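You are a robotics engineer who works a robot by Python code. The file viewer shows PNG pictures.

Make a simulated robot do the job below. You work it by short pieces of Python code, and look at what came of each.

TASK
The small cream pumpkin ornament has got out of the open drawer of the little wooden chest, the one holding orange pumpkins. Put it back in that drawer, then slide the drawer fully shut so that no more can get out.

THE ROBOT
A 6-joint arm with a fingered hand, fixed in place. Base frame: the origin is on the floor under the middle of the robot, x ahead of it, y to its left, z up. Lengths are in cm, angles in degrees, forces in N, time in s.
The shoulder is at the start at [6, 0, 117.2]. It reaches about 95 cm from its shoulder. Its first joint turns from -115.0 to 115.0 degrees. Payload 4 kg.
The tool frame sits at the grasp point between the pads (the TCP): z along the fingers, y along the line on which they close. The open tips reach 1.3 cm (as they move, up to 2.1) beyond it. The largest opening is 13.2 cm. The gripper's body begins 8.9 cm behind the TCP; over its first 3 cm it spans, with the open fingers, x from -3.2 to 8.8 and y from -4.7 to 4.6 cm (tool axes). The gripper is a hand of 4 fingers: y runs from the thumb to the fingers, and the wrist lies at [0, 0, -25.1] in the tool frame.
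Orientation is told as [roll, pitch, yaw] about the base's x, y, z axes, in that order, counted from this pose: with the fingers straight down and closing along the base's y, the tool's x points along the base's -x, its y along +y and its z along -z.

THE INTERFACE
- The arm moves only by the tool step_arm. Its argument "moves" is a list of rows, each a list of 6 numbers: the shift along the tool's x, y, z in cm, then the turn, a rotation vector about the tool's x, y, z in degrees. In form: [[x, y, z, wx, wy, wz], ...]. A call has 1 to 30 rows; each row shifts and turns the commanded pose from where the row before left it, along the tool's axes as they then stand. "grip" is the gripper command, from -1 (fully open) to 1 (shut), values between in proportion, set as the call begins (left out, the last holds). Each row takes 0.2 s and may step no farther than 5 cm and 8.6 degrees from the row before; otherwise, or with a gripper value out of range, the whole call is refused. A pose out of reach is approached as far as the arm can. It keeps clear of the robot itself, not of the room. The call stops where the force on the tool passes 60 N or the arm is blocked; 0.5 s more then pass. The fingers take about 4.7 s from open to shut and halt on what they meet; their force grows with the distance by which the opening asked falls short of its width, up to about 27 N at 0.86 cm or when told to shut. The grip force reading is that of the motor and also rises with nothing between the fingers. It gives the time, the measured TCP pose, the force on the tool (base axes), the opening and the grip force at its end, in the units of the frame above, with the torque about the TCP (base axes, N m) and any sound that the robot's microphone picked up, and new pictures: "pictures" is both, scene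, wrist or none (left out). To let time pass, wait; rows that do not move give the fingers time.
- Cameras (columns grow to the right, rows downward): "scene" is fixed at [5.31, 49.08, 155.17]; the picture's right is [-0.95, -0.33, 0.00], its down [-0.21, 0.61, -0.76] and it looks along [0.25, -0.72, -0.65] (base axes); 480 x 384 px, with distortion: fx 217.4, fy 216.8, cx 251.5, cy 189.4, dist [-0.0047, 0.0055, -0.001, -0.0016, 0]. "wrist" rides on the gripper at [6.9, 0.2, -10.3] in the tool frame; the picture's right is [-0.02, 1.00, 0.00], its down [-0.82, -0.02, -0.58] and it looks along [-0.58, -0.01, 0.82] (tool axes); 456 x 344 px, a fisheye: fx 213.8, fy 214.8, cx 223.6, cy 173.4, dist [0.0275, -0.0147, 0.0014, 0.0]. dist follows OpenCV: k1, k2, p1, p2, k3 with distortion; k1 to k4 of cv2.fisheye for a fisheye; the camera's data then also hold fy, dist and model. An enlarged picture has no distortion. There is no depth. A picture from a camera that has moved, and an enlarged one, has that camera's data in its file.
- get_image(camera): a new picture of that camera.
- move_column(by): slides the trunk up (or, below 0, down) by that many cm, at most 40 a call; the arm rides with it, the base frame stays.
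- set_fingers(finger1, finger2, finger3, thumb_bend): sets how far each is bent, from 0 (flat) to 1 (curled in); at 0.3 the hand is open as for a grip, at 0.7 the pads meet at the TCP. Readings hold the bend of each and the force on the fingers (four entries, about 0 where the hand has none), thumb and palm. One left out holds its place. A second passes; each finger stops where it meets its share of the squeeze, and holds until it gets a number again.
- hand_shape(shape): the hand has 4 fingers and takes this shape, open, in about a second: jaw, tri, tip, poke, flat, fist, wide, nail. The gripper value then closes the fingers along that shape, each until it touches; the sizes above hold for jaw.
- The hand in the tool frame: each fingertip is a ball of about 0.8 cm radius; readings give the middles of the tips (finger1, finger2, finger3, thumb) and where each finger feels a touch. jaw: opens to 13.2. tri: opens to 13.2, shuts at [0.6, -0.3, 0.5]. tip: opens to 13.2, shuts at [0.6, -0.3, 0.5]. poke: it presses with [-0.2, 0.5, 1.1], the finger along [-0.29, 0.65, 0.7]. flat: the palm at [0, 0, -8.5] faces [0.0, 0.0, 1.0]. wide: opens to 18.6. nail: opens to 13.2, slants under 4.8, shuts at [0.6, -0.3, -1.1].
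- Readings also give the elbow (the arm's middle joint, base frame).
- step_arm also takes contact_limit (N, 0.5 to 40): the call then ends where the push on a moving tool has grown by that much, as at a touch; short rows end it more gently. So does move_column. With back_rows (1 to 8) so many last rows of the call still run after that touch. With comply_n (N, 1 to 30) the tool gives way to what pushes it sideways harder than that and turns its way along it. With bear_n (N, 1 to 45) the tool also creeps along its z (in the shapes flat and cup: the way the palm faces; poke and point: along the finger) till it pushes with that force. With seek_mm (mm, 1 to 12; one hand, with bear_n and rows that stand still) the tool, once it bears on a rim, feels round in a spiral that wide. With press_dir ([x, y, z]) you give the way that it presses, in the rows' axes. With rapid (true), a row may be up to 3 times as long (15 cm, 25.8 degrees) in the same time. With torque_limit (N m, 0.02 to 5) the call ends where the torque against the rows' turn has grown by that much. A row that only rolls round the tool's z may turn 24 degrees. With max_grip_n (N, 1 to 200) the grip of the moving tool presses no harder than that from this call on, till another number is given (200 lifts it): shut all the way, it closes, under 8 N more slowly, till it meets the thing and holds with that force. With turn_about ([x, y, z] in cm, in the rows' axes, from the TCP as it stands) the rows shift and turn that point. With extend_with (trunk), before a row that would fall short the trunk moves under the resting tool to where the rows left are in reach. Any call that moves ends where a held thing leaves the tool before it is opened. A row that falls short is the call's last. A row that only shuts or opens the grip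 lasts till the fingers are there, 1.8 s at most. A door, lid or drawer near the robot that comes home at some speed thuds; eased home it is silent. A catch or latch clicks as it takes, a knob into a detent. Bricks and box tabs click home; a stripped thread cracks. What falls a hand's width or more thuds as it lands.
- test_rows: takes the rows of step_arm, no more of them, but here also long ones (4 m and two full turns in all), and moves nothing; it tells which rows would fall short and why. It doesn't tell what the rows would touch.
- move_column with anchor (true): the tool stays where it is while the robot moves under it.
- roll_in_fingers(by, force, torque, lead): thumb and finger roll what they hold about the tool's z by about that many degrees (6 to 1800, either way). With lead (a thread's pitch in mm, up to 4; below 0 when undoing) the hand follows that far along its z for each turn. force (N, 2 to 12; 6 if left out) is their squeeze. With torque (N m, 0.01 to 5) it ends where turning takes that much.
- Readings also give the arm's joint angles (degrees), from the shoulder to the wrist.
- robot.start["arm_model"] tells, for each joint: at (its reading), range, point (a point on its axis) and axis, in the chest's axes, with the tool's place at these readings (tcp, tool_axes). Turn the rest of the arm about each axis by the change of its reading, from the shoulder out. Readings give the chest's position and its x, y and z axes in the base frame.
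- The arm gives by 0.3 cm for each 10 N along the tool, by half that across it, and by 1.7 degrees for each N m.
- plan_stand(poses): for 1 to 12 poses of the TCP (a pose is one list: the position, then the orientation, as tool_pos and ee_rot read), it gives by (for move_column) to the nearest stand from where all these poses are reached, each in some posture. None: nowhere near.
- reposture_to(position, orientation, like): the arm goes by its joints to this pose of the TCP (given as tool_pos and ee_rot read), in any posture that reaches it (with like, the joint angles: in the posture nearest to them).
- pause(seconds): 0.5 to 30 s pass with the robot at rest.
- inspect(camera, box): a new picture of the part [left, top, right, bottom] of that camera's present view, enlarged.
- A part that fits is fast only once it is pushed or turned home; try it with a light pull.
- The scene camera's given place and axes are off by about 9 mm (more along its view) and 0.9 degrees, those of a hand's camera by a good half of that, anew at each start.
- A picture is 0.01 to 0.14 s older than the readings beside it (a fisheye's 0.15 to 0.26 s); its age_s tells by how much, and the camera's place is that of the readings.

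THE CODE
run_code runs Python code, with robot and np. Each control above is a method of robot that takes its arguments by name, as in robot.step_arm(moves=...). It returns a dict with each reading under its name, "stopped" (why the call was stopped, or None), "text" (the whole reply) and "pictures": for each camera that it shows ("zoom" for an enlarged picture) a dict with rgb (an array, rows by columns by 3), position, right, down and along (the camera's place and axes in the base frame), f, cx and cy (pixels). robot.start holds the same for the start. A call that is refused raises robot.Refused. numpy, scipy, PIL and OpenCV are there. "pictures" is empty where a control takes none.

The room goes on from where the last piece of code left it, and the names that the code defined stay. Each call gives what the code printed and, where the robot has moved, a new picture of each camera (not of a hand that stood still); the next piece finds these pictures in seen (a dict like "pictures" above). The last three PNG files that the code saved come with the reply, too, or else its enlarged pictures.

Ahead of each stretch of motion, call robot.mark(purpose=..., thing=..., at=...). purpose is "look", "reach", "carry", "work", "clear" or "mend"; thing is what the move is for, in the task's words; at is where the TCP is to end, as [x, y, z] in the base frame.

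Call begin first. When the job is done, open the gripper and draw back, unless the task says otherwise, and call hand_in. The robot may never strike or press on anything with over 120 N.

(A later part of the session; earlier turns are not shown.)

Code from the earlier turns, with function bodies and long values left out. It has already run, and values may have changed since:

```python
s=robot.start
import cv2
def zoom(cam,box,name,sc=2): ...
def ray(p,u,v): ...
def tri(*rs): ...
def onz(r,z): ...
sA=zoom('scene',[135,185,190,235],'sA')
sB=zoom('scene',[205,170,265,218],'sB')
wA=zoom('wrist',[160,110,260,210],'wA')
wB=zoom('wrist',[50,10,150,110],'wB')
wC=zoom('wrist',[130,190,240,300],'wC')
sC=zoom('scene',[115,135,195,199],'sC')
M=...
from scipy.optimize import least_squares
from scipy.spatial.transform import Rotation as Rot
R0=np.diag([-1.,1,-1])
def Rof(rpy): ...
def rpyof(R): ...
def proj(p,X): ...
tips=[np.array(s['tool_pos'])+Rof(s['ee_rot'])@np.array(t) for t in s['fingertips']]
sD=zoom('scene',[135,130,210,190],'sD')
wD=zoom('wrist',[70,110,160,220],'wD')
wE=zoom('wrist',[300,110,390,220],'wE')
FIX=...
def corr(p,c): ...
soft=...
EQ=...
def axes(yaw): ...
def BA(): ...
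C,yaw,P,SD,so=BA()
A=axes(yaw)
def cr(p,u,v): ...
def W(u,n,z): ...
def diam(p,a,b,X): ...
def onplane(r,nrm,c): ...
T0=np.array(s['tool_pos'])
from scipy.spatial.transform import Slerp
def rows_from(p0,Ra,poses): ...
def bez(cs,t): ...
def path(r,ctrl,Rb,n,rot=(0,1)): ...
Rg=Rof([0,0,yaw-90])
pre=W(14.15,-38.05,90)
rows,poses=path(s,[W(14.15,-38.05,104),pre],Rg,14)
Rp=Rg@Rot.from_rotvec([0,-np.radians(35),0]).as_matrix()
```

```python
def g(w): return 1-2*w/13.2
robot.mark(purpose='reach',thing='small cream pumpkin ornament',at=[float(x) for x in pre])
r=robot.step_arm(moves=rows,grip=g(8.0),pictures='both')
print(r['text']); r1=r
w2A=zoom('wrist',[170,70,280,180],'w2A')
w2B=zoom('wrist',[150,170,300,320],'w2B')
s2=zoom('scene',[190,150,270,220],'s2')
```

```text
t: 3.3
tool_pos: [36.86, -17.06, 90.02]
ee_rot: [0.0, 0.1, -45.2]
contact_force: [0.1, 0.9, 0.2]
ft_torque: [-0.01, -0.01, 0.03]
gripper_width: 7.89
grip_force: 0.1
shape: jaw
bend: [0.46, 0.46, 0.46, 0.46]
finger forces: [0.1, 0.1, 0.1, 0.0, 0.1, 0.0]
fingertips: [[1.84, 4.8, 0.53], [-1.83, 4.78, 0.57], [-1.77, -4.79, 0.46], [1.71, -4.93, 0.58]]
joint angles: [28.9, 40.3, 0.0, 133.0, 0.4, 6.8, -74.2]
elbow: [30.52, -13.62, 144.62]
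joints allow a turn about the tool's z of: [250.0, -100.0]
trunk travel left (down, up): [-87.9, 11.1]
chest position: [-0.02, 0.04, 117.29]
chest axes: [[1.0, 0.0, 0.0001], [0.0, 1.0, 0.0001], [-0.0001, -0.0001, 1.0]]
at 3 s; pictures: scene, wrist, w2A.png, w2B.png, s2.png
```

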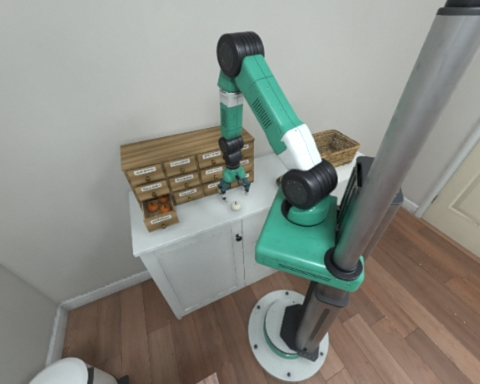

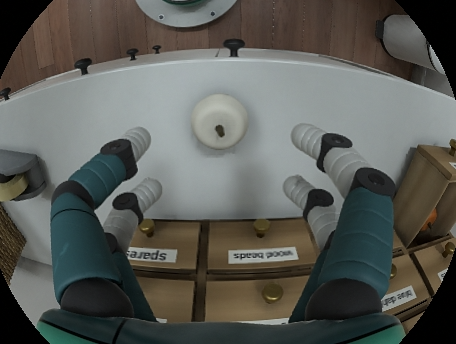

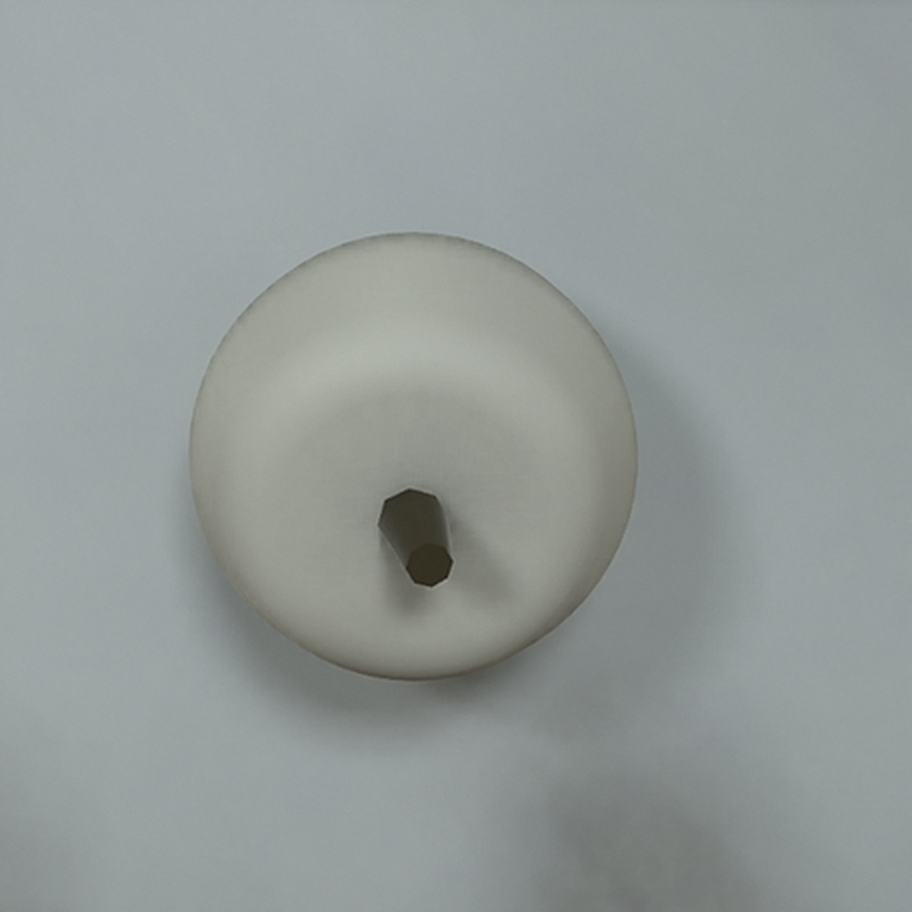

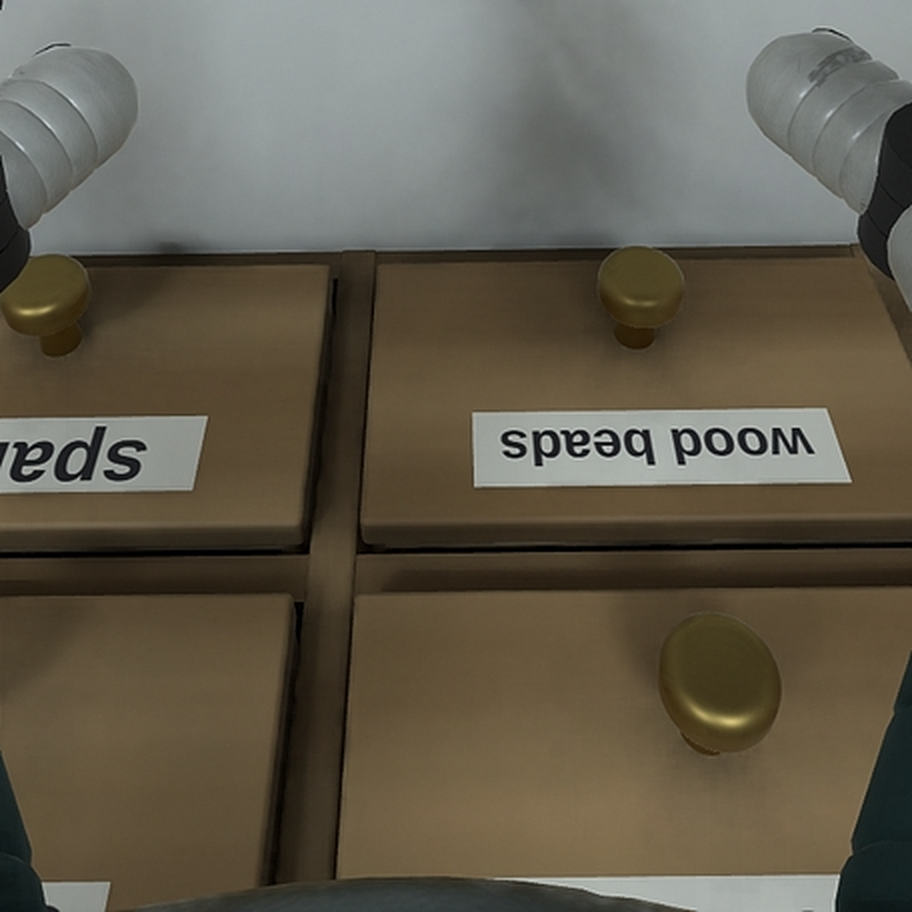

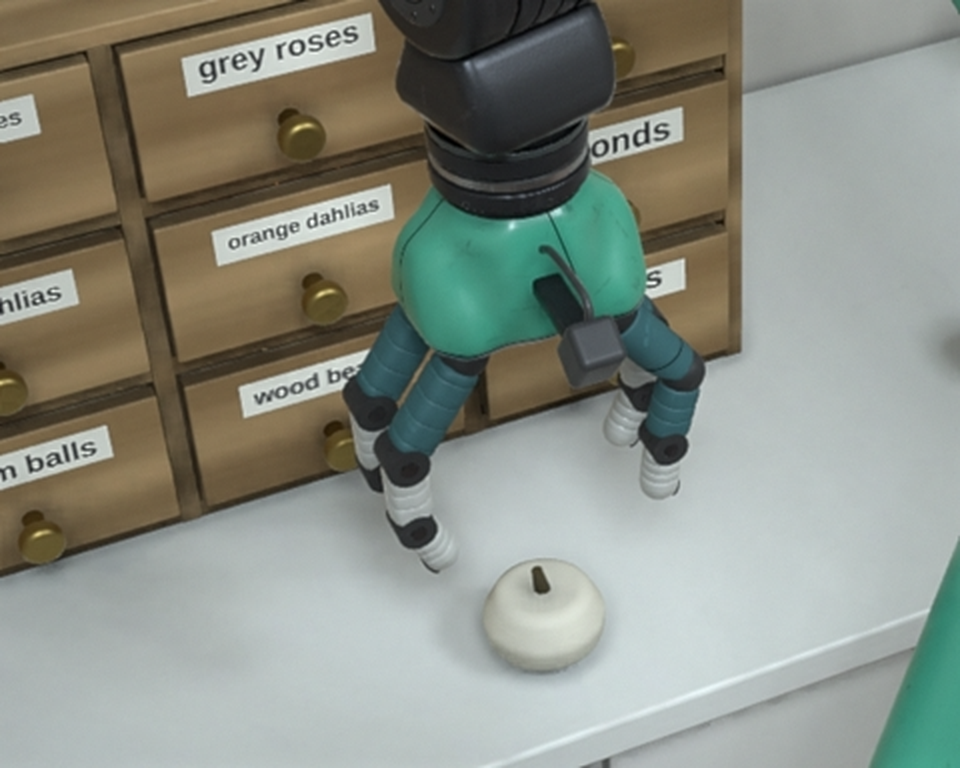

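```python
w2A['cam']=w2B['cam']='w'; s2['cam']='s'
M['stem_top'].append((w2A,429,565)); M['pump_c'].append((w2A,414,457))
M['wb_TL'].append((w2B,852,482));M['wb_BL'].append((w2B,827,408));M['wb_TR'].append((w2B,474,487));M['wb_BR'].append((w2B,472,412))
M['sp_TL'].append((w2B,194,490));M['sp_BL'].append((w2B,208,416));M['wb_knob'].append((w2B,641,287))
M['stem_base']=[(sB,490,541),(w2A,411,520)]
T1=np.array(r1['tool_pos']);R1=Rof(r1['ee_rot'])
tp1=[T1+R1@np.array(t) for t in r1['fingertips']]
FIX+=[(s2,439,552,tp1[0],4),(s2,621,428,tp1[2],4),(s2,658,482,tp1[3],4)]
C,yaw,P,SD,so=BA()
print(C,yaw,so.cost,len(so.fun)-len(so.x))
A=axes(yaw)
for k in ['stem_top','stem_base','pump_c','dr_inL','dr_inR','lab_TL','knob','br_knob','br_lab_BL','o1stem','o2stem','chest_BR']: print(k,P[k],A@P[k],SD[k])
print('tcp',A@T1)
print('cream d',diam(w2A,(190,457),(638,457),P['pump_c']))
print('table',A@onplane(cr(w2B,358,251),A[1],(A@P['chest_BR'])[1]))
def intool(p,uv,x,T,R): return R.T@(onplane(cr(p,*uv),R[:,0],R[:,0]@T+x)-T)
for nm,uv,x in (('pip',(409,468),2.9),('dip',(421,532),2.77),('mcp',(462,365),1.8),('tdip',(670,451),2.77),('tpip',(680,372),1.8)):
    print(nm,intool(s2,uv,x,T1,R1))
ww=dict(r1['pictures']['wrist']);ww['cam']='w'
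for nm,uv,x in (('pip',(376,179),2.95),('dip',(338,139),2.8),('tdip',(115,145),2.8)):
    print(nm,intool(ww,uv,x,T1,R1))
ww=dict(s['pictures']['wrist']);ww['cam']='w'
for nm,p,uv,x in (('pip',wE,(682,570),2.95),('dip',wE,(516,290),2.8),('tdip',wD,(219,328),2.8)):
    print(nm,intool(p,uv,x,T0,R0))
s2b=zoom('scene',[210,165,258,205],'s2b');s2b['cam']='s'
```

```text
[-0.17  0.67 -0.11  0.22 -0.29  0.09  0.13 -0.12 -0.01  0.22  0.11 -0.05] 45.15430812881387 15.65530901754596 154
stem_top [ 36.96 -17.17  84.88] [ 13.89 -38.31  84.88] [0.07 0.1  0.18]
stem_base [ 36.9  -17.42  83.4 ] [ 13.67 -38.45  83.4 ] [0.06 0.08 0.14]
pump_c [ 36.74 -17.23  82.17] [ 13.7  -38.2   82.17] [0.11 0.15 0.33]
dr_inL [66.3   7.57 88.22] [ 52.12 -41.67  88.22] [0.15 0.11 0.16]
dr_inR [58.1  -0.64 88.21] [ 40.52 -41.64  88.21] [0.12 0.1  0.17]
lab_TL [64.03  7.26 87.7 ] [ 50.3  -40.28  87.7 ] [0.09 0.09 0.11]
knob [60.06  5.57 83.78] [ 46.3  -38.65  83.78] [0.17 0.12 0.26]
br_knob [68.59 -2.92 92.26] [ 46.3  -50.69  92.26] [0.26 0.16 0.29]
br_lab_BL [72.53 -1.2  94.43] [ 50.3  -52.27  94.43] [0.11 0.11 0.11]
o1stem [65.6  -3.59 86.5 ] [ 43.72 -49.04  86.5 ] [0.19 0.14 0.25]
o2stem [72.09 -2.87 86.38] [ 48.8  -53.13  86.38] [0.23 0.15 0.26]
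chest_BR [ 35.41 -39.72  80.16] [ -3.19 -53.11  80.16] [0.12 0.36 0.31]
tcp [ 13.9  -38.16  90.02]
cream d 5.236256624389557
table [ 11.19 -53.11  80.17]
pip [ 2.9   5.88 -5.22]
dip [ 2.77  5.66 -1.72]
mcp [ 1.8   3.05 -8.46]
tdip [ 2.77 -5.05 -1.87]
tpip [ 1.8  -6.   -4.94]
pip [ 2.95  5.76 -5.14]
dip [ 2.8   5.82 -1.66]
tdip [ 2.8  -5.01 -1.91]
pip [ 2.95  5.8  -4.97]
dip [ 2.8   7.07 -1.62]
tdip [ 2.8  -7.1  -1.71]
at 3 s; pictures: s2b.png
```

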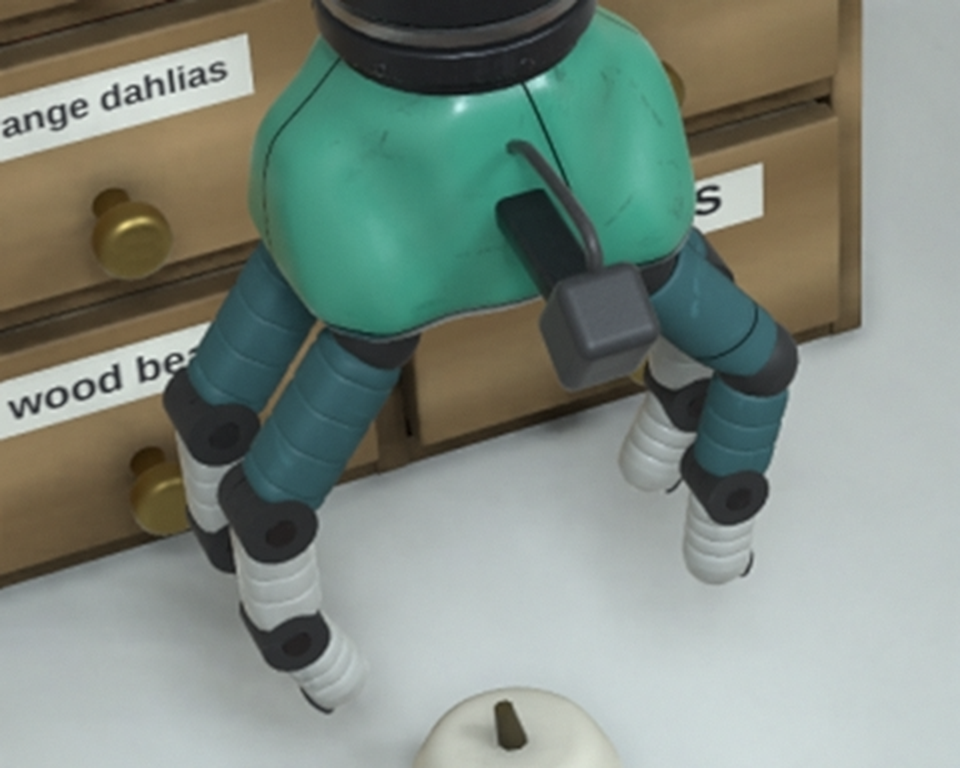

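```python
Rg=Rof([0,0,yaw-90])
Rl=Rg@Rot.from_rotvec([-np.radians(9),0,0]).as_matrix(); print(A@Rl)
assert (A@Rl)[0,2]>0
gp=W(13.5,-38.35,82.9)
rows,_=path(r,[gp],Rl,7,rot=(0,0.8))
robot.mark(purpose='reach',thing='small cream pumpkin ornament',at=[float(x) for x in gp])
r=robot.step_arm(moves=rows,grip=g(6.8))
print(r['stopped'],A@r['tool_pos'],r['contact_force'],r['finger forces'])
if not r['stopped'] and np.linalg.norm(r['contact_force'])<3:
    r=robot.step_arm(moves=[[0]*6],grip=1,max_grip_n=8,pictures='both')
print(r['text']); r2=r
w3=zoom('wrist',[130,80,320,250],'w3');w3['cam']='w'
s3=zoom('scene',[210,178,262,220],'s3');s3['cam']='s'
```

```text
[[-0.    0.99  0.16]
 [ 1.    0.    0.  ]
 [ 0.    0.16 -0.99]]
None [ 13.7  -38.23  86.29] [0.2, -1.1, -0.2] [0.0, 0.0, 0.0, 0.0, 0.0, 0.0]
t: 7.7
tool_pos: [36.75, -17.26, 86.33]
ee_rot: [5.9, 0.3, -44.9]
contact_force: [0.7, 0.2, -0.5]
mean force: [-0.26, 0.0, -0.01]
ft_torque: [-0.01, -0.02, 0.02]
gripper_width: 0.01
grip_force: 3.1
shape: jaw
bend: [0.7, 0.7, 0.7, 0.7]
finger forces: [0.1, 0.1, 0.0, 0.0, 0.0, 0.1]
fingertips: [[1.8, 0.86, 0.58], [-1.75, 0.72, 0.63], [-1.8, -0.68, 0.57], [1.82, -0.45, 0.55]]
joint angles: [33.4, 46.6, 0.0, 133.0, 95.2, 5.8, -173.6]
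elbow: [31.84, -16.88, 141.18]
joints allow a turn about the tool's z of: [350.0, -10.0]
trunk travel left (down, up): [-87.9, 11.1]
chest position: [-0.13, 0.05, 117.14]
chest axes: [[1.0, 0.0, 0.0], [0.0, 1.0, 0.0], [0.0, 0.0, 1.0]]
at 8 s; pictures: scene, wrist, w3.png, s3.png
```

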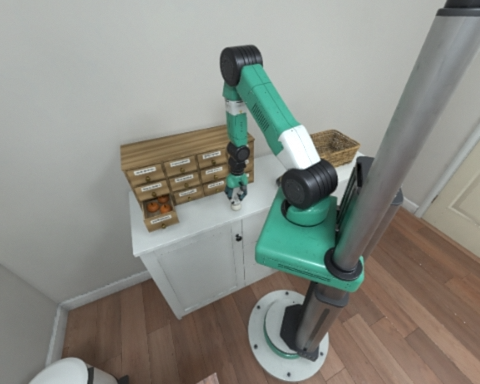

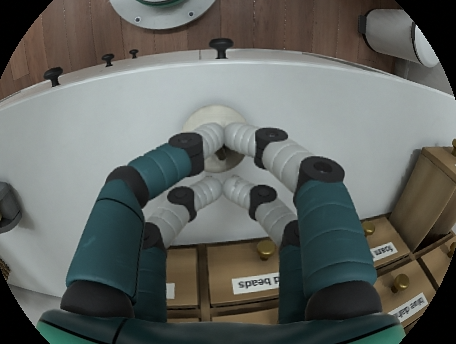

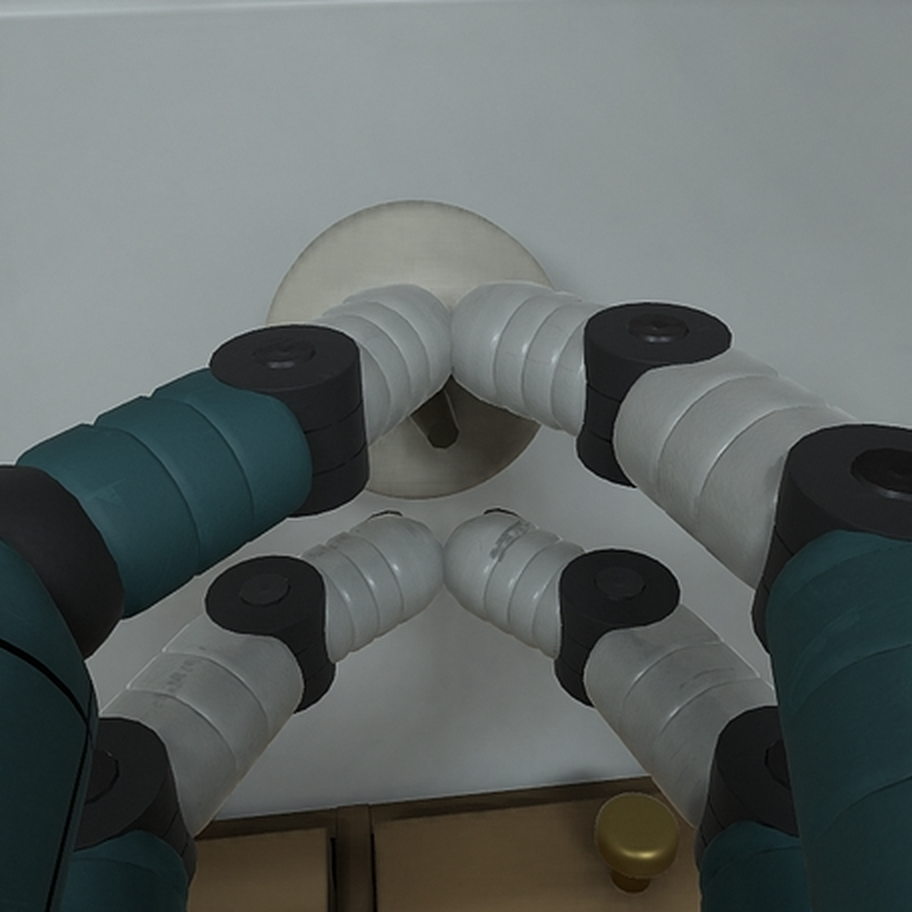

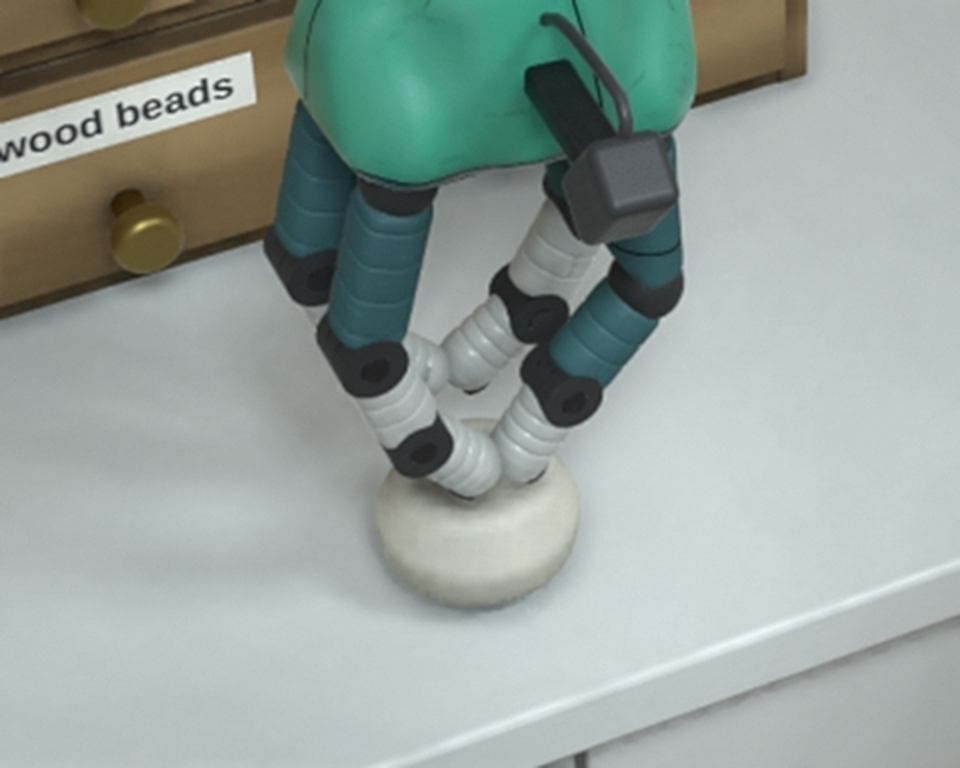

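```python
am=s['arm_model']
def fk(q):
    R=np.eye(3);t=np.zeros(3)
    for i in range(7):
        ax=np.array(am['axis'][i])
        if not ax.any(): continue
        Ri=Rot.from_rotvec(ax/np.linalg.norm(ax)*np.radians(q[i]-am['at'][i])).as_matrix();p=np.array(am['point'][i])
        t=t+R@(p-Ri@p);R=R@Ri
    return R@np.array(am['tcp'])+t,R@np.array(am['tool_axes']).T
def ik(p,R,q0,cz=117.2):
    q0=np.array(q0,float)
    def f(q):
        a,B=fk(q); return np.r_[a+[0,0,cz]-p,np.degrees(Rot.from_matrix(B.T@R).as_rotvec()),1e-3*(q-q0)]
    return least_squares(f,q0).x
print(fk(r['joint angles'])[0]+r['chest position'],r['tool_pos'])
def ori(roll,pitch,dy=0): return Rof([0,0,yaw-90+dy])@Rot.from_rotvec([0,-np.radians(pitch),0]).as_matrix()@Rot.from_rotvec([-np.radians(roll),0,0]).as_matrix()
def sim(r,poses,cz=None,show=True):
    q=r['joint angles'];out=[]
    for p,R in poses:
        q=ik(p,R,q,cz or r['chest position'][2]);out.append(q)
    if show: print(np.round(np.array(out),1))
    return np.array(out)
for ro,pi in ((9,0),(6,0),(3,0),(0,0),(6,-4),(6,-6),(9,-6)):
    rows,poses=path(r,[gp],ori(ro,pi),5)
    print(ro,pi,sim(r,poses,show=False)[-1],robot.test_rows(moves=rows)['text'].split('\n')[0])
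for cz in (117,112,107,102):
    print(cz,ik(gp,ori(8,0),[30,45,0,133,40,10,-120],cz))
print('drawer',ik(W(46.9,-44.7,85),ori(8,0),s['joint angles']))
print('push',ik(W(46.3,-34,86),ori(0,35),s['joint angles']),ik(W(46.3,-50,86),ori(0,35),s['joint angles']))
```

```text
[ 36.68 -17.22  86.23] [36.75, -17.26, 86.33]
9 0 [  35.96   52.46   -0.    132.12  123.67   10.7  -205.14] would fall short: row 2, 4 (row 2: joint 6 at its end (1 is at the shoulder); short by 0.7 cm and 1.0 degrees; another posture of the arm reaches the last pose; with extend_with the robot looks for a place from which the rows are in reach)
6 0 [  33.83   52.19   -0.    131.77  130.86    7.8  -210.04] would fall short: row 3 (row 3: joint 6 at its end (1 is at the shoulder); short by 1.2 cm and 1.0 degrees; another posture of the arm reaches the last pose; with extend_with the robot looks for a place from which the rows are in reach)
3 0 [  31.72   52.05    0.    131.3   144.02    4.98 -220.97] would fall short: row 3 (row 3: joint 6 at its end (1 is at the shoulder); short by 1.2 cm and 1.0 degrees; another posture of the arm reaches the last pose; with extend_with the robot looks for a place from which the rows are in reach)
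0 0 [  29.64   52.03   -0.    130.7   179.99    2.73 -254.77] would fall short: row 4 (row 4: joint 6 at its end (1 is at the shoulder); short by 1.0 cm and 2.0 degrees; another posture of the arm reaches the last pose; with extend_with the robot looks for a place from which the rows are in reach)
6 -4 [  34.36   52.52    0.    128.4    73.96    6.9  -153.31] every row is in reach
6 -6 [  34.6    52.81   -0.    126.67   52.66    8.78 -132.06] every row is in reach
9 -6 [  36.58   53.04   -0.    127.04   65.21   10.77 -146.48] every row is in reach
117 [  35.25   52.12    0.    132.09  124.92    9.64 -205.61]
112 [  35.25   43.68   -0.    133.96   82.66    7.95 -162.9 ]
107 [  35.25   35.31    0.    134.44   41.82   11.88 -121.5 ]
102 [  35.24   27.34   -0.    133.5    24.37   19.43 -103.43]
drawer [  0.77  61.72  -0.    83.43  11.61  29.78 -55.74]
push [ -25.12   57.27   -0.    110.58   87.91  -32.63 -111.51] [  -8.46   62.17    0.     92.45   95.16  -27.5  -138.09]
at 8 s; pictures: scene, wrist
```

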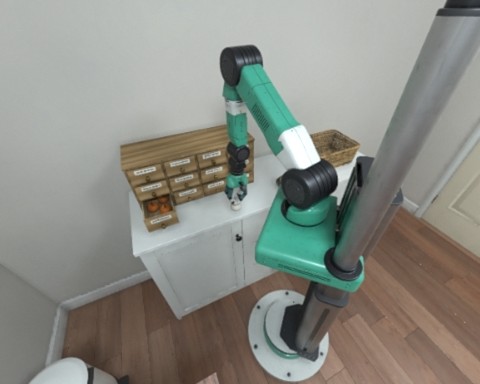

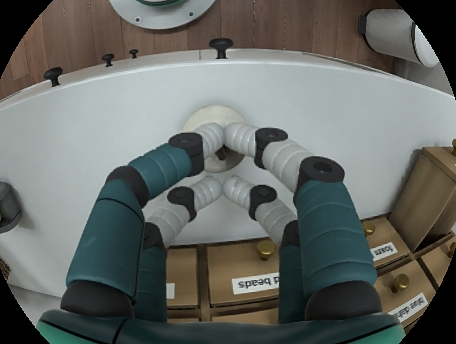

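```python
robot.mark(purpose='mend',thing='small cream pumpkin ornament',at=[36.75,-17.26,82.9])
r=robot.step_arm(moves=[[0]*6],grip=g(6.6),max_grip_n=200)
print(r['gripper_width'])
if r['gripper_width']>5.8:
    r=robot.move_column(by=82.9-r['tool_pos'][2])
print(r['text'],A@r['tool_pos'])
w3=zoom('wrist',[130,80,320,250],'w3');w3['cam']='w'
s3=zoom('scene',[210,178,262,220],'s3');s3['cam']='s'
```

```text
6.55
t: 9.8
tool_pos: [36.81, -17.24, 82.88]
ee_rot: [5.9, 0.3, -44.9]
contact_force: [0.2, -1.0, 0.3]
ft_torque: [0.0, 0.02, 0.03]
gripper_width: 6.56
grip_force: 0.1
shape: jaw
bend: [0.5, 0.5, 0.5, 0.5]
finger forces: [0.0, 0.1, 0.1, 0.0, 0.0, 0.1]
fingertips: [[1.86, 4.12, 0.49], [-1.78, 4.06, 0.49], [-1.78, -4.1, 0.49], [1.76, -4.07, 0.6]]
joint angles: [33.4, 46.8, 0.0, 132.8, 95.1, 5.8, -173.5]
elbow: [31.77, -17.1, 137.58]
trunk travel left (down, up): [-84.5, 14.5]
chest position: [-0.03, -0.03, 113.8]
chest axes: [[1.0, 0.0, 0.0], [0.0, 1.0, 0.0], [0.0, 0.0, 1.0]] [ 13.74 -38.26  82.88]
at 10 s; pictures: scene, wrist, w3.png, s3.png
```

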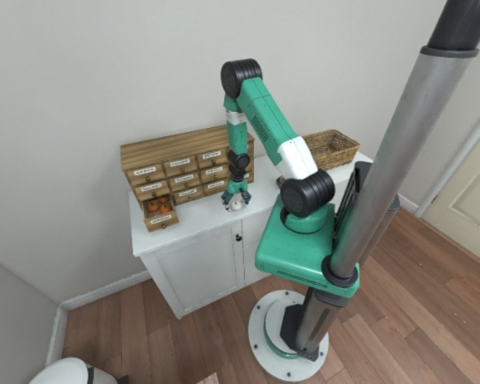

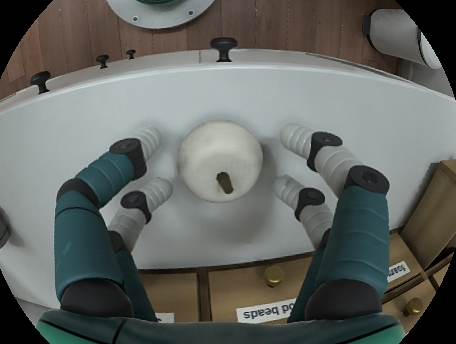

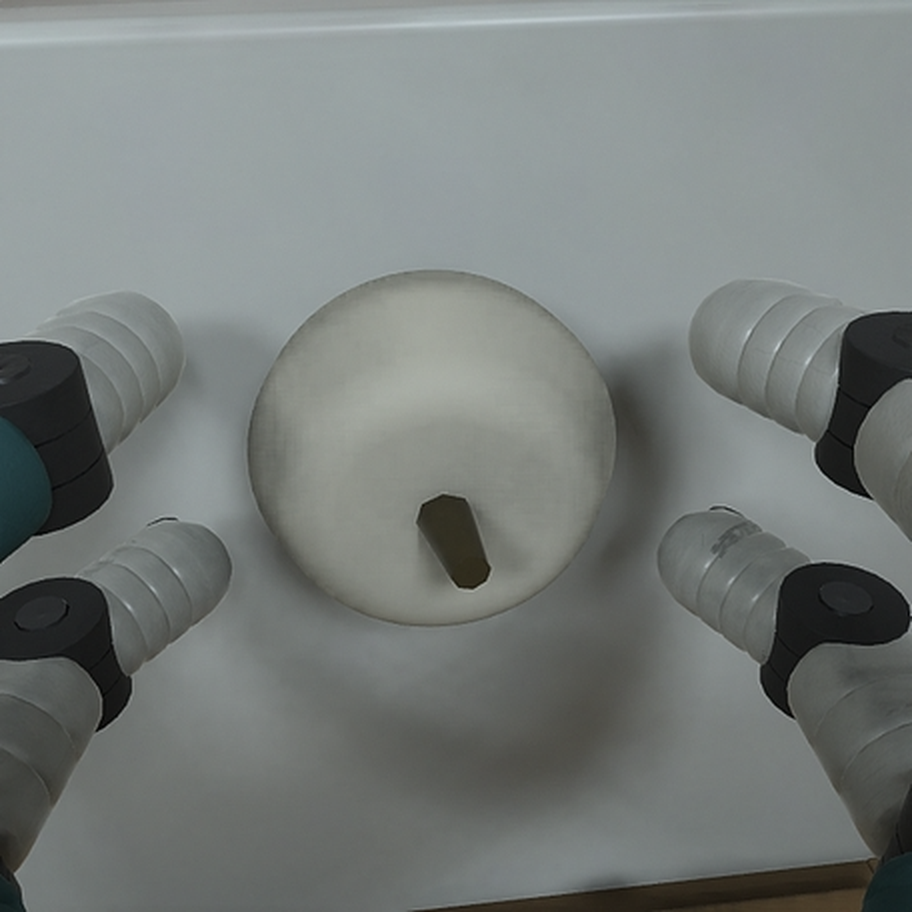

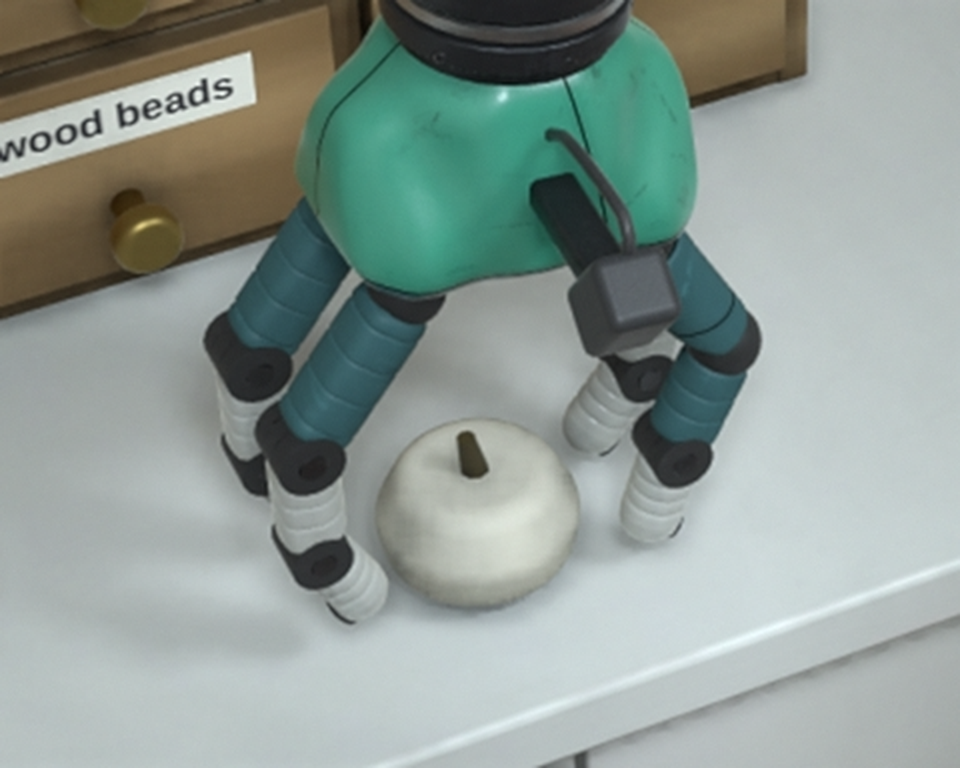

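```python
robot.mark(purpose='reach',thing='small cream pumpkin ornament',at=r['tool_pos'])
r=robot.step_arm(moves=[[0]*6],grip=1,max_grip_n=8)
print(r['text'],A@r['tool_pos']); r2=r
w4=zoom('wrist',[70,80,390,300],'w4');w4['cam']='w'
s4=zoom('scene',[210,178,262,220],'s4');s4['cam']='s'
```

```text
t: 12.0
tool_pos: [36.79, -17.23, 82.92]
ee_rot: [5.9, 0.3, -44.9]
contact_force: [0.8, -0.1, 1.6]
mean force: [-0.01, 0.01, 0.73]
ft_torque: [0.03, -0.01, -0.01]
gripper_width: 3.12
grip_force: 8.1
shape: jaw
bend: [0.61, 0.59, 0.6, 0.62]
finger forces: [6.0, 7.7, 6.7, 0.0, 5.9, 0.1]
fingertips: [[1.78, 2.34, 0.45], [-1.85, 2.61, 0.57], [-1.82, -2.47, 0.5], [1.87, -2.08, 0.54]]
touch: [[1.4, 2.01, 0.79], [-1.53, 2.15, 0.75], [-1.57, -1.94, 0.71], [1.62, -1.74, 0.78]]
joint angles: [33.4, 46.8, 0.0, 132.9, 94.9, 5.8, -173.4]
elbow: [31.68, -17.27, 137.88]
joints allow a turn about the tool's z of: [350.0, -10.0]
trunk travel left (down, up): [-84.5, 14.5]
chest position: [-0.04, -0.03, 113.81]
chest axes: [[1.0, 0.0, 0.0001], [0.0, 1.0, 0.0], [-0.0001, 0.0, 1.0]] [ 13.73 -38.24  82.92]
at 12 s; pictures: scene, wrist, w4.png, s4.png
```

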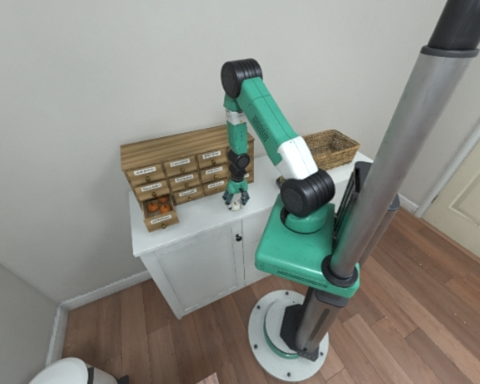

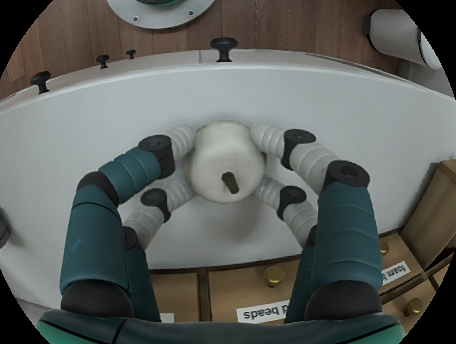

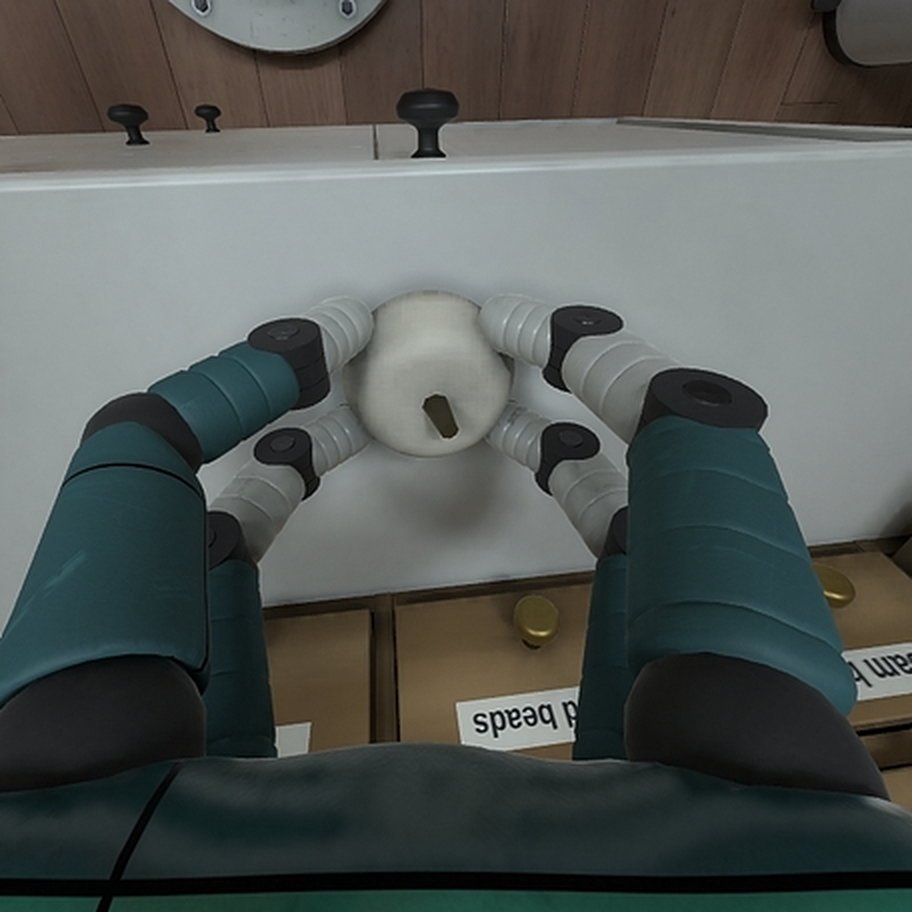

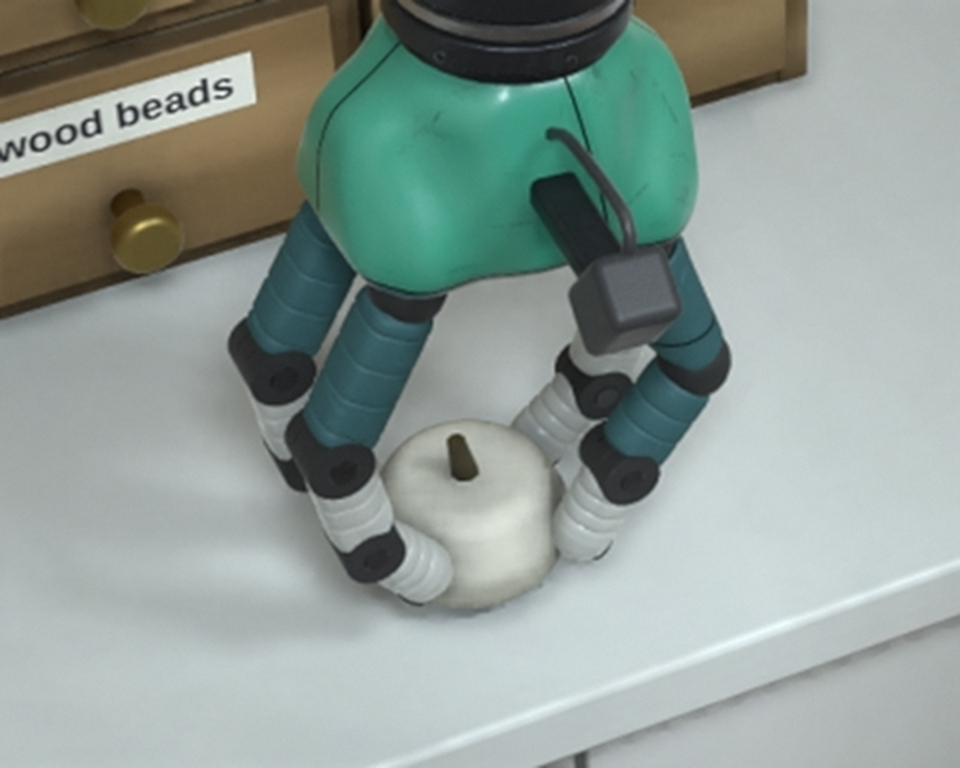

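```python
T2=np.array(r['tool_pos']);R2=Rof(r['ee_rot'])
for nm,p,uv,x in (('f1pip',w4,(707,393),2.95),('f1dip',w4,(587,319),2.8),('f2dip',w4,(569,439),-0.8),('f3dip',w4,(283,444),-0.8),('tdip',w4,(282,331),2.8),
                  ('f1pip',s4,(344,471),2.95),('f1dip',s4,(378,557),2.8),('f2pip',s4,(284,378),-0.65),('f3dip',s4,(608,398),-0.8),('tpip',s4,(694,362),1.8)):
    print(nm,intool(p,uv,x,T2,R2))
st=tri(cr(w4,450,430),cr(s4,456,439));sb=tri(cr(w4,436,406),cr(s4,464,473));print(A@st[0],st[1],A@sb[0],sb[1],R2.T@(sb[0]-T2))
def go(r,ctrl,R,n,rot=(0,1),**kw):
    rows,poses=path(r,ctrl,R,n,rot)
    t=robot.test_rows(moves=rows)['text'].split('\n')[0]
    if 'every row' not in t: raise RuntimeError(t)
    r=robot.step_arm(moves=rows,**kw); print(r['text'],'\nstopped',r['stopped'],'chest frame',A@r['tool_pos']); return r
rows,poses=path(r,[T2+[0,0,3]],R2,5);sim(r,poses);print(robot.test_rows(moves=rows)['text'])
rows,poses=path(r,[W(13.7,-38.2,96),W(28,-41,97),W(42,-44.7,97),W(47.1,-44.7,92.5)],ori(7,1),22);sim(r,poses);print(robot.test_rows(moves=rows)['text'])
print(np.array([A@p for p,_ in poses]))
```

```text
f1pip [ 2.95  4.8  -4.66]
f1dip [ 2.8   3.89 -1.44]
f2dip [-0.8   4.09 -1.41]
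f3dip [-0.8  -3.85 -1.39]
tdip [ 2.8  -2.99 -1.7 ]
f1pip [ 2.95  4.9  -4.67]
f1dip [ 2.8   3.86 -1.39]
f2pip [-0.65  5.08 -4.81]
f3dip [-0.8  -4.01 -1.37]
tpip [ 1.8  -5.03 -4.34]
[ 14.26 -37.97  85.24] [0.01, 0.01] [ 14.06 -38.18  83.82] [0.03, 0.03] [ 0.06  0.42 -0.86]
[[  33.4   46.1    0.   133.1   91.1    5.8 -169.6]
 [  33.4   44.8   -0.   133.4   81.     5.9 -159.4]
 [  33.4   43.3   -0.   133.6   68.9    6.3 -147.2]
 [  33.4   42.    -0.   133.7   60.1    6.7 -138.4]
 [  33.4   41.5   -0.   133.8   57.     7.  -135.3]]
every row is in reach
fingertips at the last pose, as now bent (base frame): [[37.2, -14.4, 85.5], [40.0, -16.7, 85.6], [36.4, -20.3, 85.0], [34.1, -17.4, 85.1]]
[[  33.4   46.2   -0.   133.1   92.3    5.9 -170.7]
 [  33.4   45.2   -0.   133.3   84.1    5.9 -162.5]
 [  33.2   43.4   -0.   133.5   70.8    6.2 -148.9]
 [  32.9   41.1   -0.   133.6   54.8    7.2 -132.5]
 [  32.    38.4   -0.   133.4   40.6    9.1 -117.3]
 [  30.5   35.7   -0.   132.6   30.2   11.8 -105.2]
 [  28.2   33.4   -0.   131.    23.4   15.   -96. ]
 [  25.4   31.9   -0.   128.7   19.1   18.1  -88.5]
 [  22.2   31.2   -0.   125.8   16.1   21.1  -82.3]
 [  19.    31.4    0.   122.3   14.    23.9  -76.8]
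 [  15.9   32.3    0.   118.3   12.4   26.5  -71.9]
 [  13.    33.7    0.   114.1   11.1   28.8  -67.7]
 [  10.4   35.5    0.   109.6   10.    31.   -64. ]
 [   8.1   37.6    0.   105.1    9.1   33.1  -60.8]
 [   6.1   39.8   -0.   100.7    8.4   35.   -58. ]
 [   4.5   42.1   -0.    96.5    7.9   36.6  -55.7]
 [   3.1   44.3   -0.    92.7    7.4   38.   -53.9]
 [   1.9   46.3    0.    89.5    7.1   39.   -52.4]
 [   1.1   48.     0.    87.     6.8   39.7  -51.3]
 [   0.5   49.3    0.    85.3    6.7   40.   -50.6]
 [   0.1   50.1    0.    84.4    6.6   40.1  -50.2]
 [  -0.    50.4   -0.    84.1    6.6   40.1  -50.1]]
every row is in reach
fingertips at the last pose, as now bent (base frame): [[65.3, 4.8, 92.2], [68.0, 2.5, 92.3], [64.5, -1.1, 91.7], [62.1, 1.7, 91.7]]
[[ 13.73 -38.23  83.13]
 [ 13.75 -38.24  83.76]
 [ 13.84 -38.25  84.79]
 [ 14.11 -38.3   86.18]
 [ 14.68 -38.42  87.86]
 [ 15.71 -38.62  89.66]
 [ 17.29 -38.95  91.39]
 [ 19.38 -39.38  92.88]
 [ 21.84 -39.91  94.05]
 [ 24.54 -40.49  94.9 ]
 [ 27.37 -41.1   95.47]
 [ 30.24 -41.72  95.79]
 [ 33.07 -42.32  95.91]
 [ 35.78 -42.9   95.83]
 [ 38.32 -43.41  95.6 ]
 [ 40.62 -43.85  95.23]
 [ 42.62 -44.21  94.73]
 [ 44.28 -44.46  94.16]
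 [ 45.56 -44.61  93.56]
 [ 46.44 -44.68  93.02]
 [ 46.94 -44.7   92.64]
 [ 47.1  -44.7   92.5 ]]
at 12 s; pictures: scene, wrist
```

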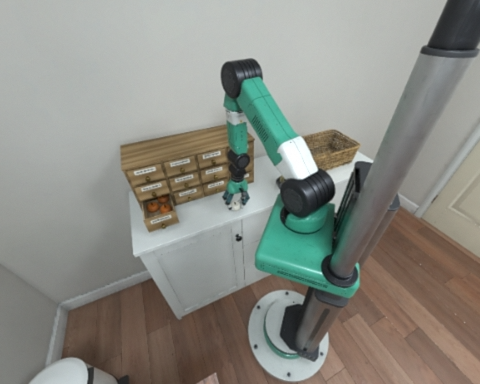

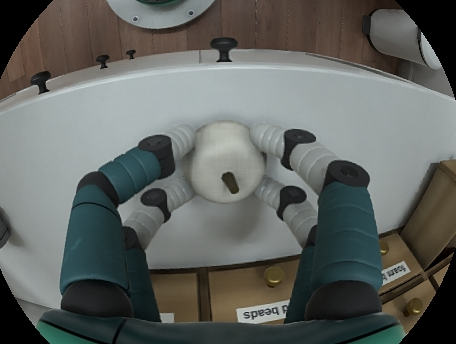

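```python
robot.mark(purpose='carry',thing='small cream pumpkin ornament',at=[float(x) for x in W(47.1,-44.7,84.7)])
r=go(r,[T2+[0,0,3.5]],R2,6)
w5=zoom('wrist',[70,80,390,300],'w5');w5['cam']='w'
s5=zoom('scene',[210,178,262,220],'s5');s5['cam']='s'
```

```text
t: 13.5
tool_pos: [37.0, -17.47, 86.17]
ee_rot: [5.9, 0.1, -45.0]
contact_force: [-0.2, 0.4, -0.2]
ft_torque: [0.01, 0.0, 0.01]
gripper_width: 2.93
grip_force: 8.1
shape: jaw
bend: [0.62, 0.6, 0.61, 0.62]
finger forces: [6.4, 7.6, 7.5, 0.1, 6.9, 0.0]
fingertips: [[1.7, 2.16, 0.47], [-1.82, 2.35, 0.48], [-1.82, -2.43, 0.53], [1.92, -1.86, 0.35]]
touch: [[1.37, 1.96, 1.25], [-1.54, 2.12, 0.88], [-1.48, -2.11, 1.06], [1.62, -1.57, 0.67]]
joint angles: [33.6, 41.1, 0.0, 133.5, 52.9, 7.3, -131.2]
elbow: [29.58, -15.97, 140.8]
joints allow a turn about the tool's z of: [300.0, -40.0]
trunk travel left (down, up): [-84.5, 14.5]
chest position: [-0.03, -0.03, 113.8]
chest axes: [[1.0, 0.0, 0.0], [0.0, 1.0, 0.0], [0.0, 0.0, 1.0]] 
stopped None chest frame [ 13.71 -38.55  86.17]
at 14 s; pictures: scene, wrist, w5.png, s5.png
```

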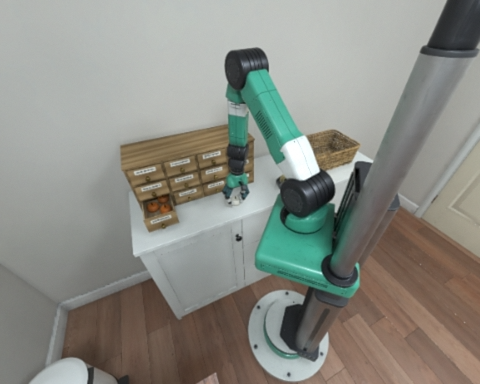

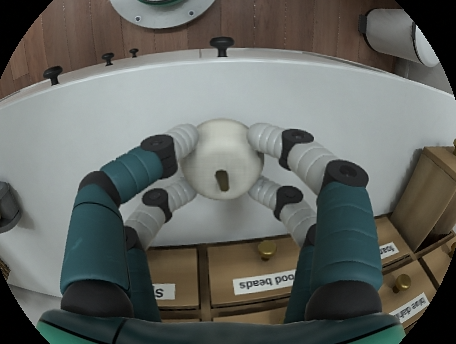

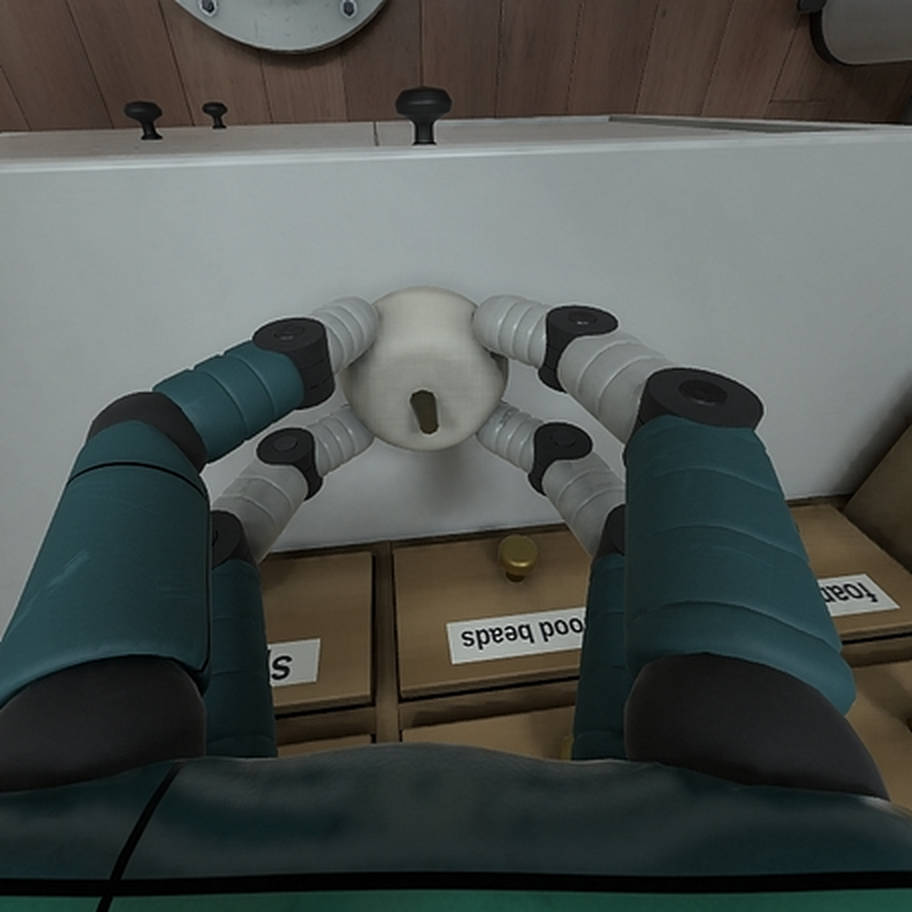

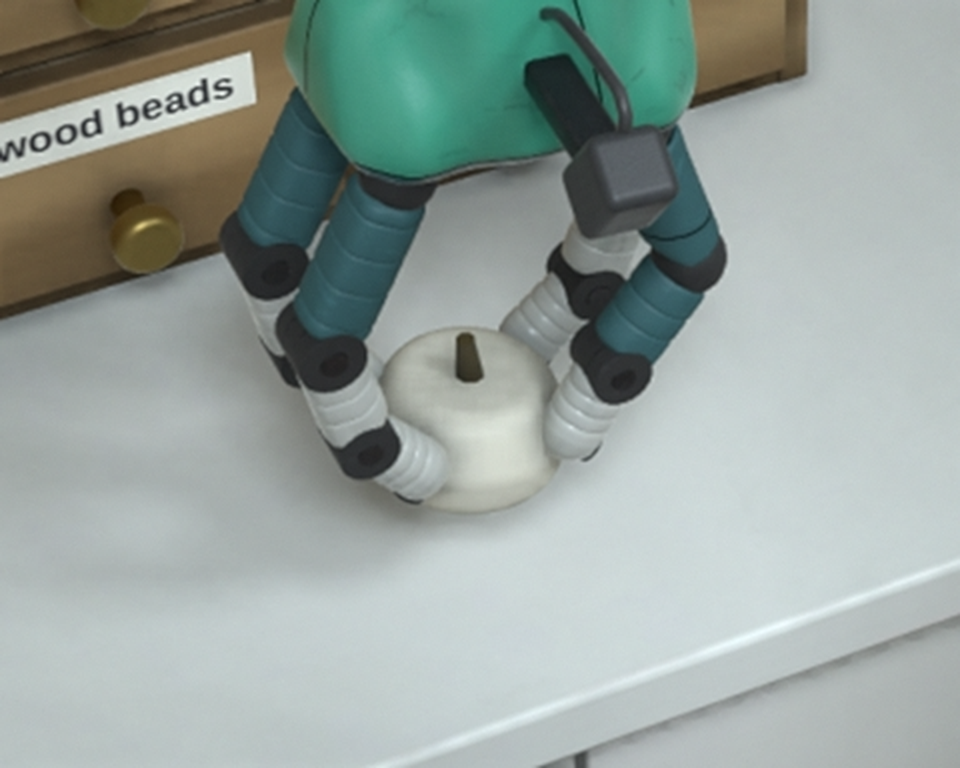

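```python
w5z=zoom('wrist',[165,105,280,215],'w5z');w5z['cam']='w'
r=robot.pause(seconds=1.0);print(r['text'])
w6z=zoom('wrist',[165,105,280,215],'w6z');w6z['cam']='w'
```

```text
t: 14.5
tool_pos: [37.0, -17.45, 86.15]
ee_rot: [5.9, 0.2, -44.9]
contact_force: [-0.8, 0.0, 0.4]
mean force: [-0.02, -0.3, 0.14]
ft_torque: [0.0, 0.01, -0.02]
gripper_width: 2.92
grip_force: 7.7
shape: jaw
bend: [0.62, 0.61, 0.61, 0.62]
finger forces: [6.5, 7.8, 8.1, 0.1, 7.1, 0.1]
fingertips: [[1.7, 2.16, 0.47], [-1.82, 2.35, 0.48], [-1.82, -2.43, 0.53], [1.92, -1.86, 0.35]]
touch: [[1.36, 2.08, 1.27], [-1.56, 2.05, 0.85], [-1.44, -2.15, 1.16], [1.62, -1.58, 0.67]]
joint angles: [33.5, 41.1, 0.0, 133.5, 53.0, 7.3, -131.3]
elbow: [29.58, -15.97, 140.8]
trunk travel left (down, up): [-84.5, 14.5]
chest position: [-0.03, -0.03, 113.8]
chest axes: [[1.0, 0.0, 0.0], [0.0, 1.0, 0.0], [0.0, 0.0, 1.0]]
at 15 s; pictures: scene, wrist, w5z.png, w6z.png
```

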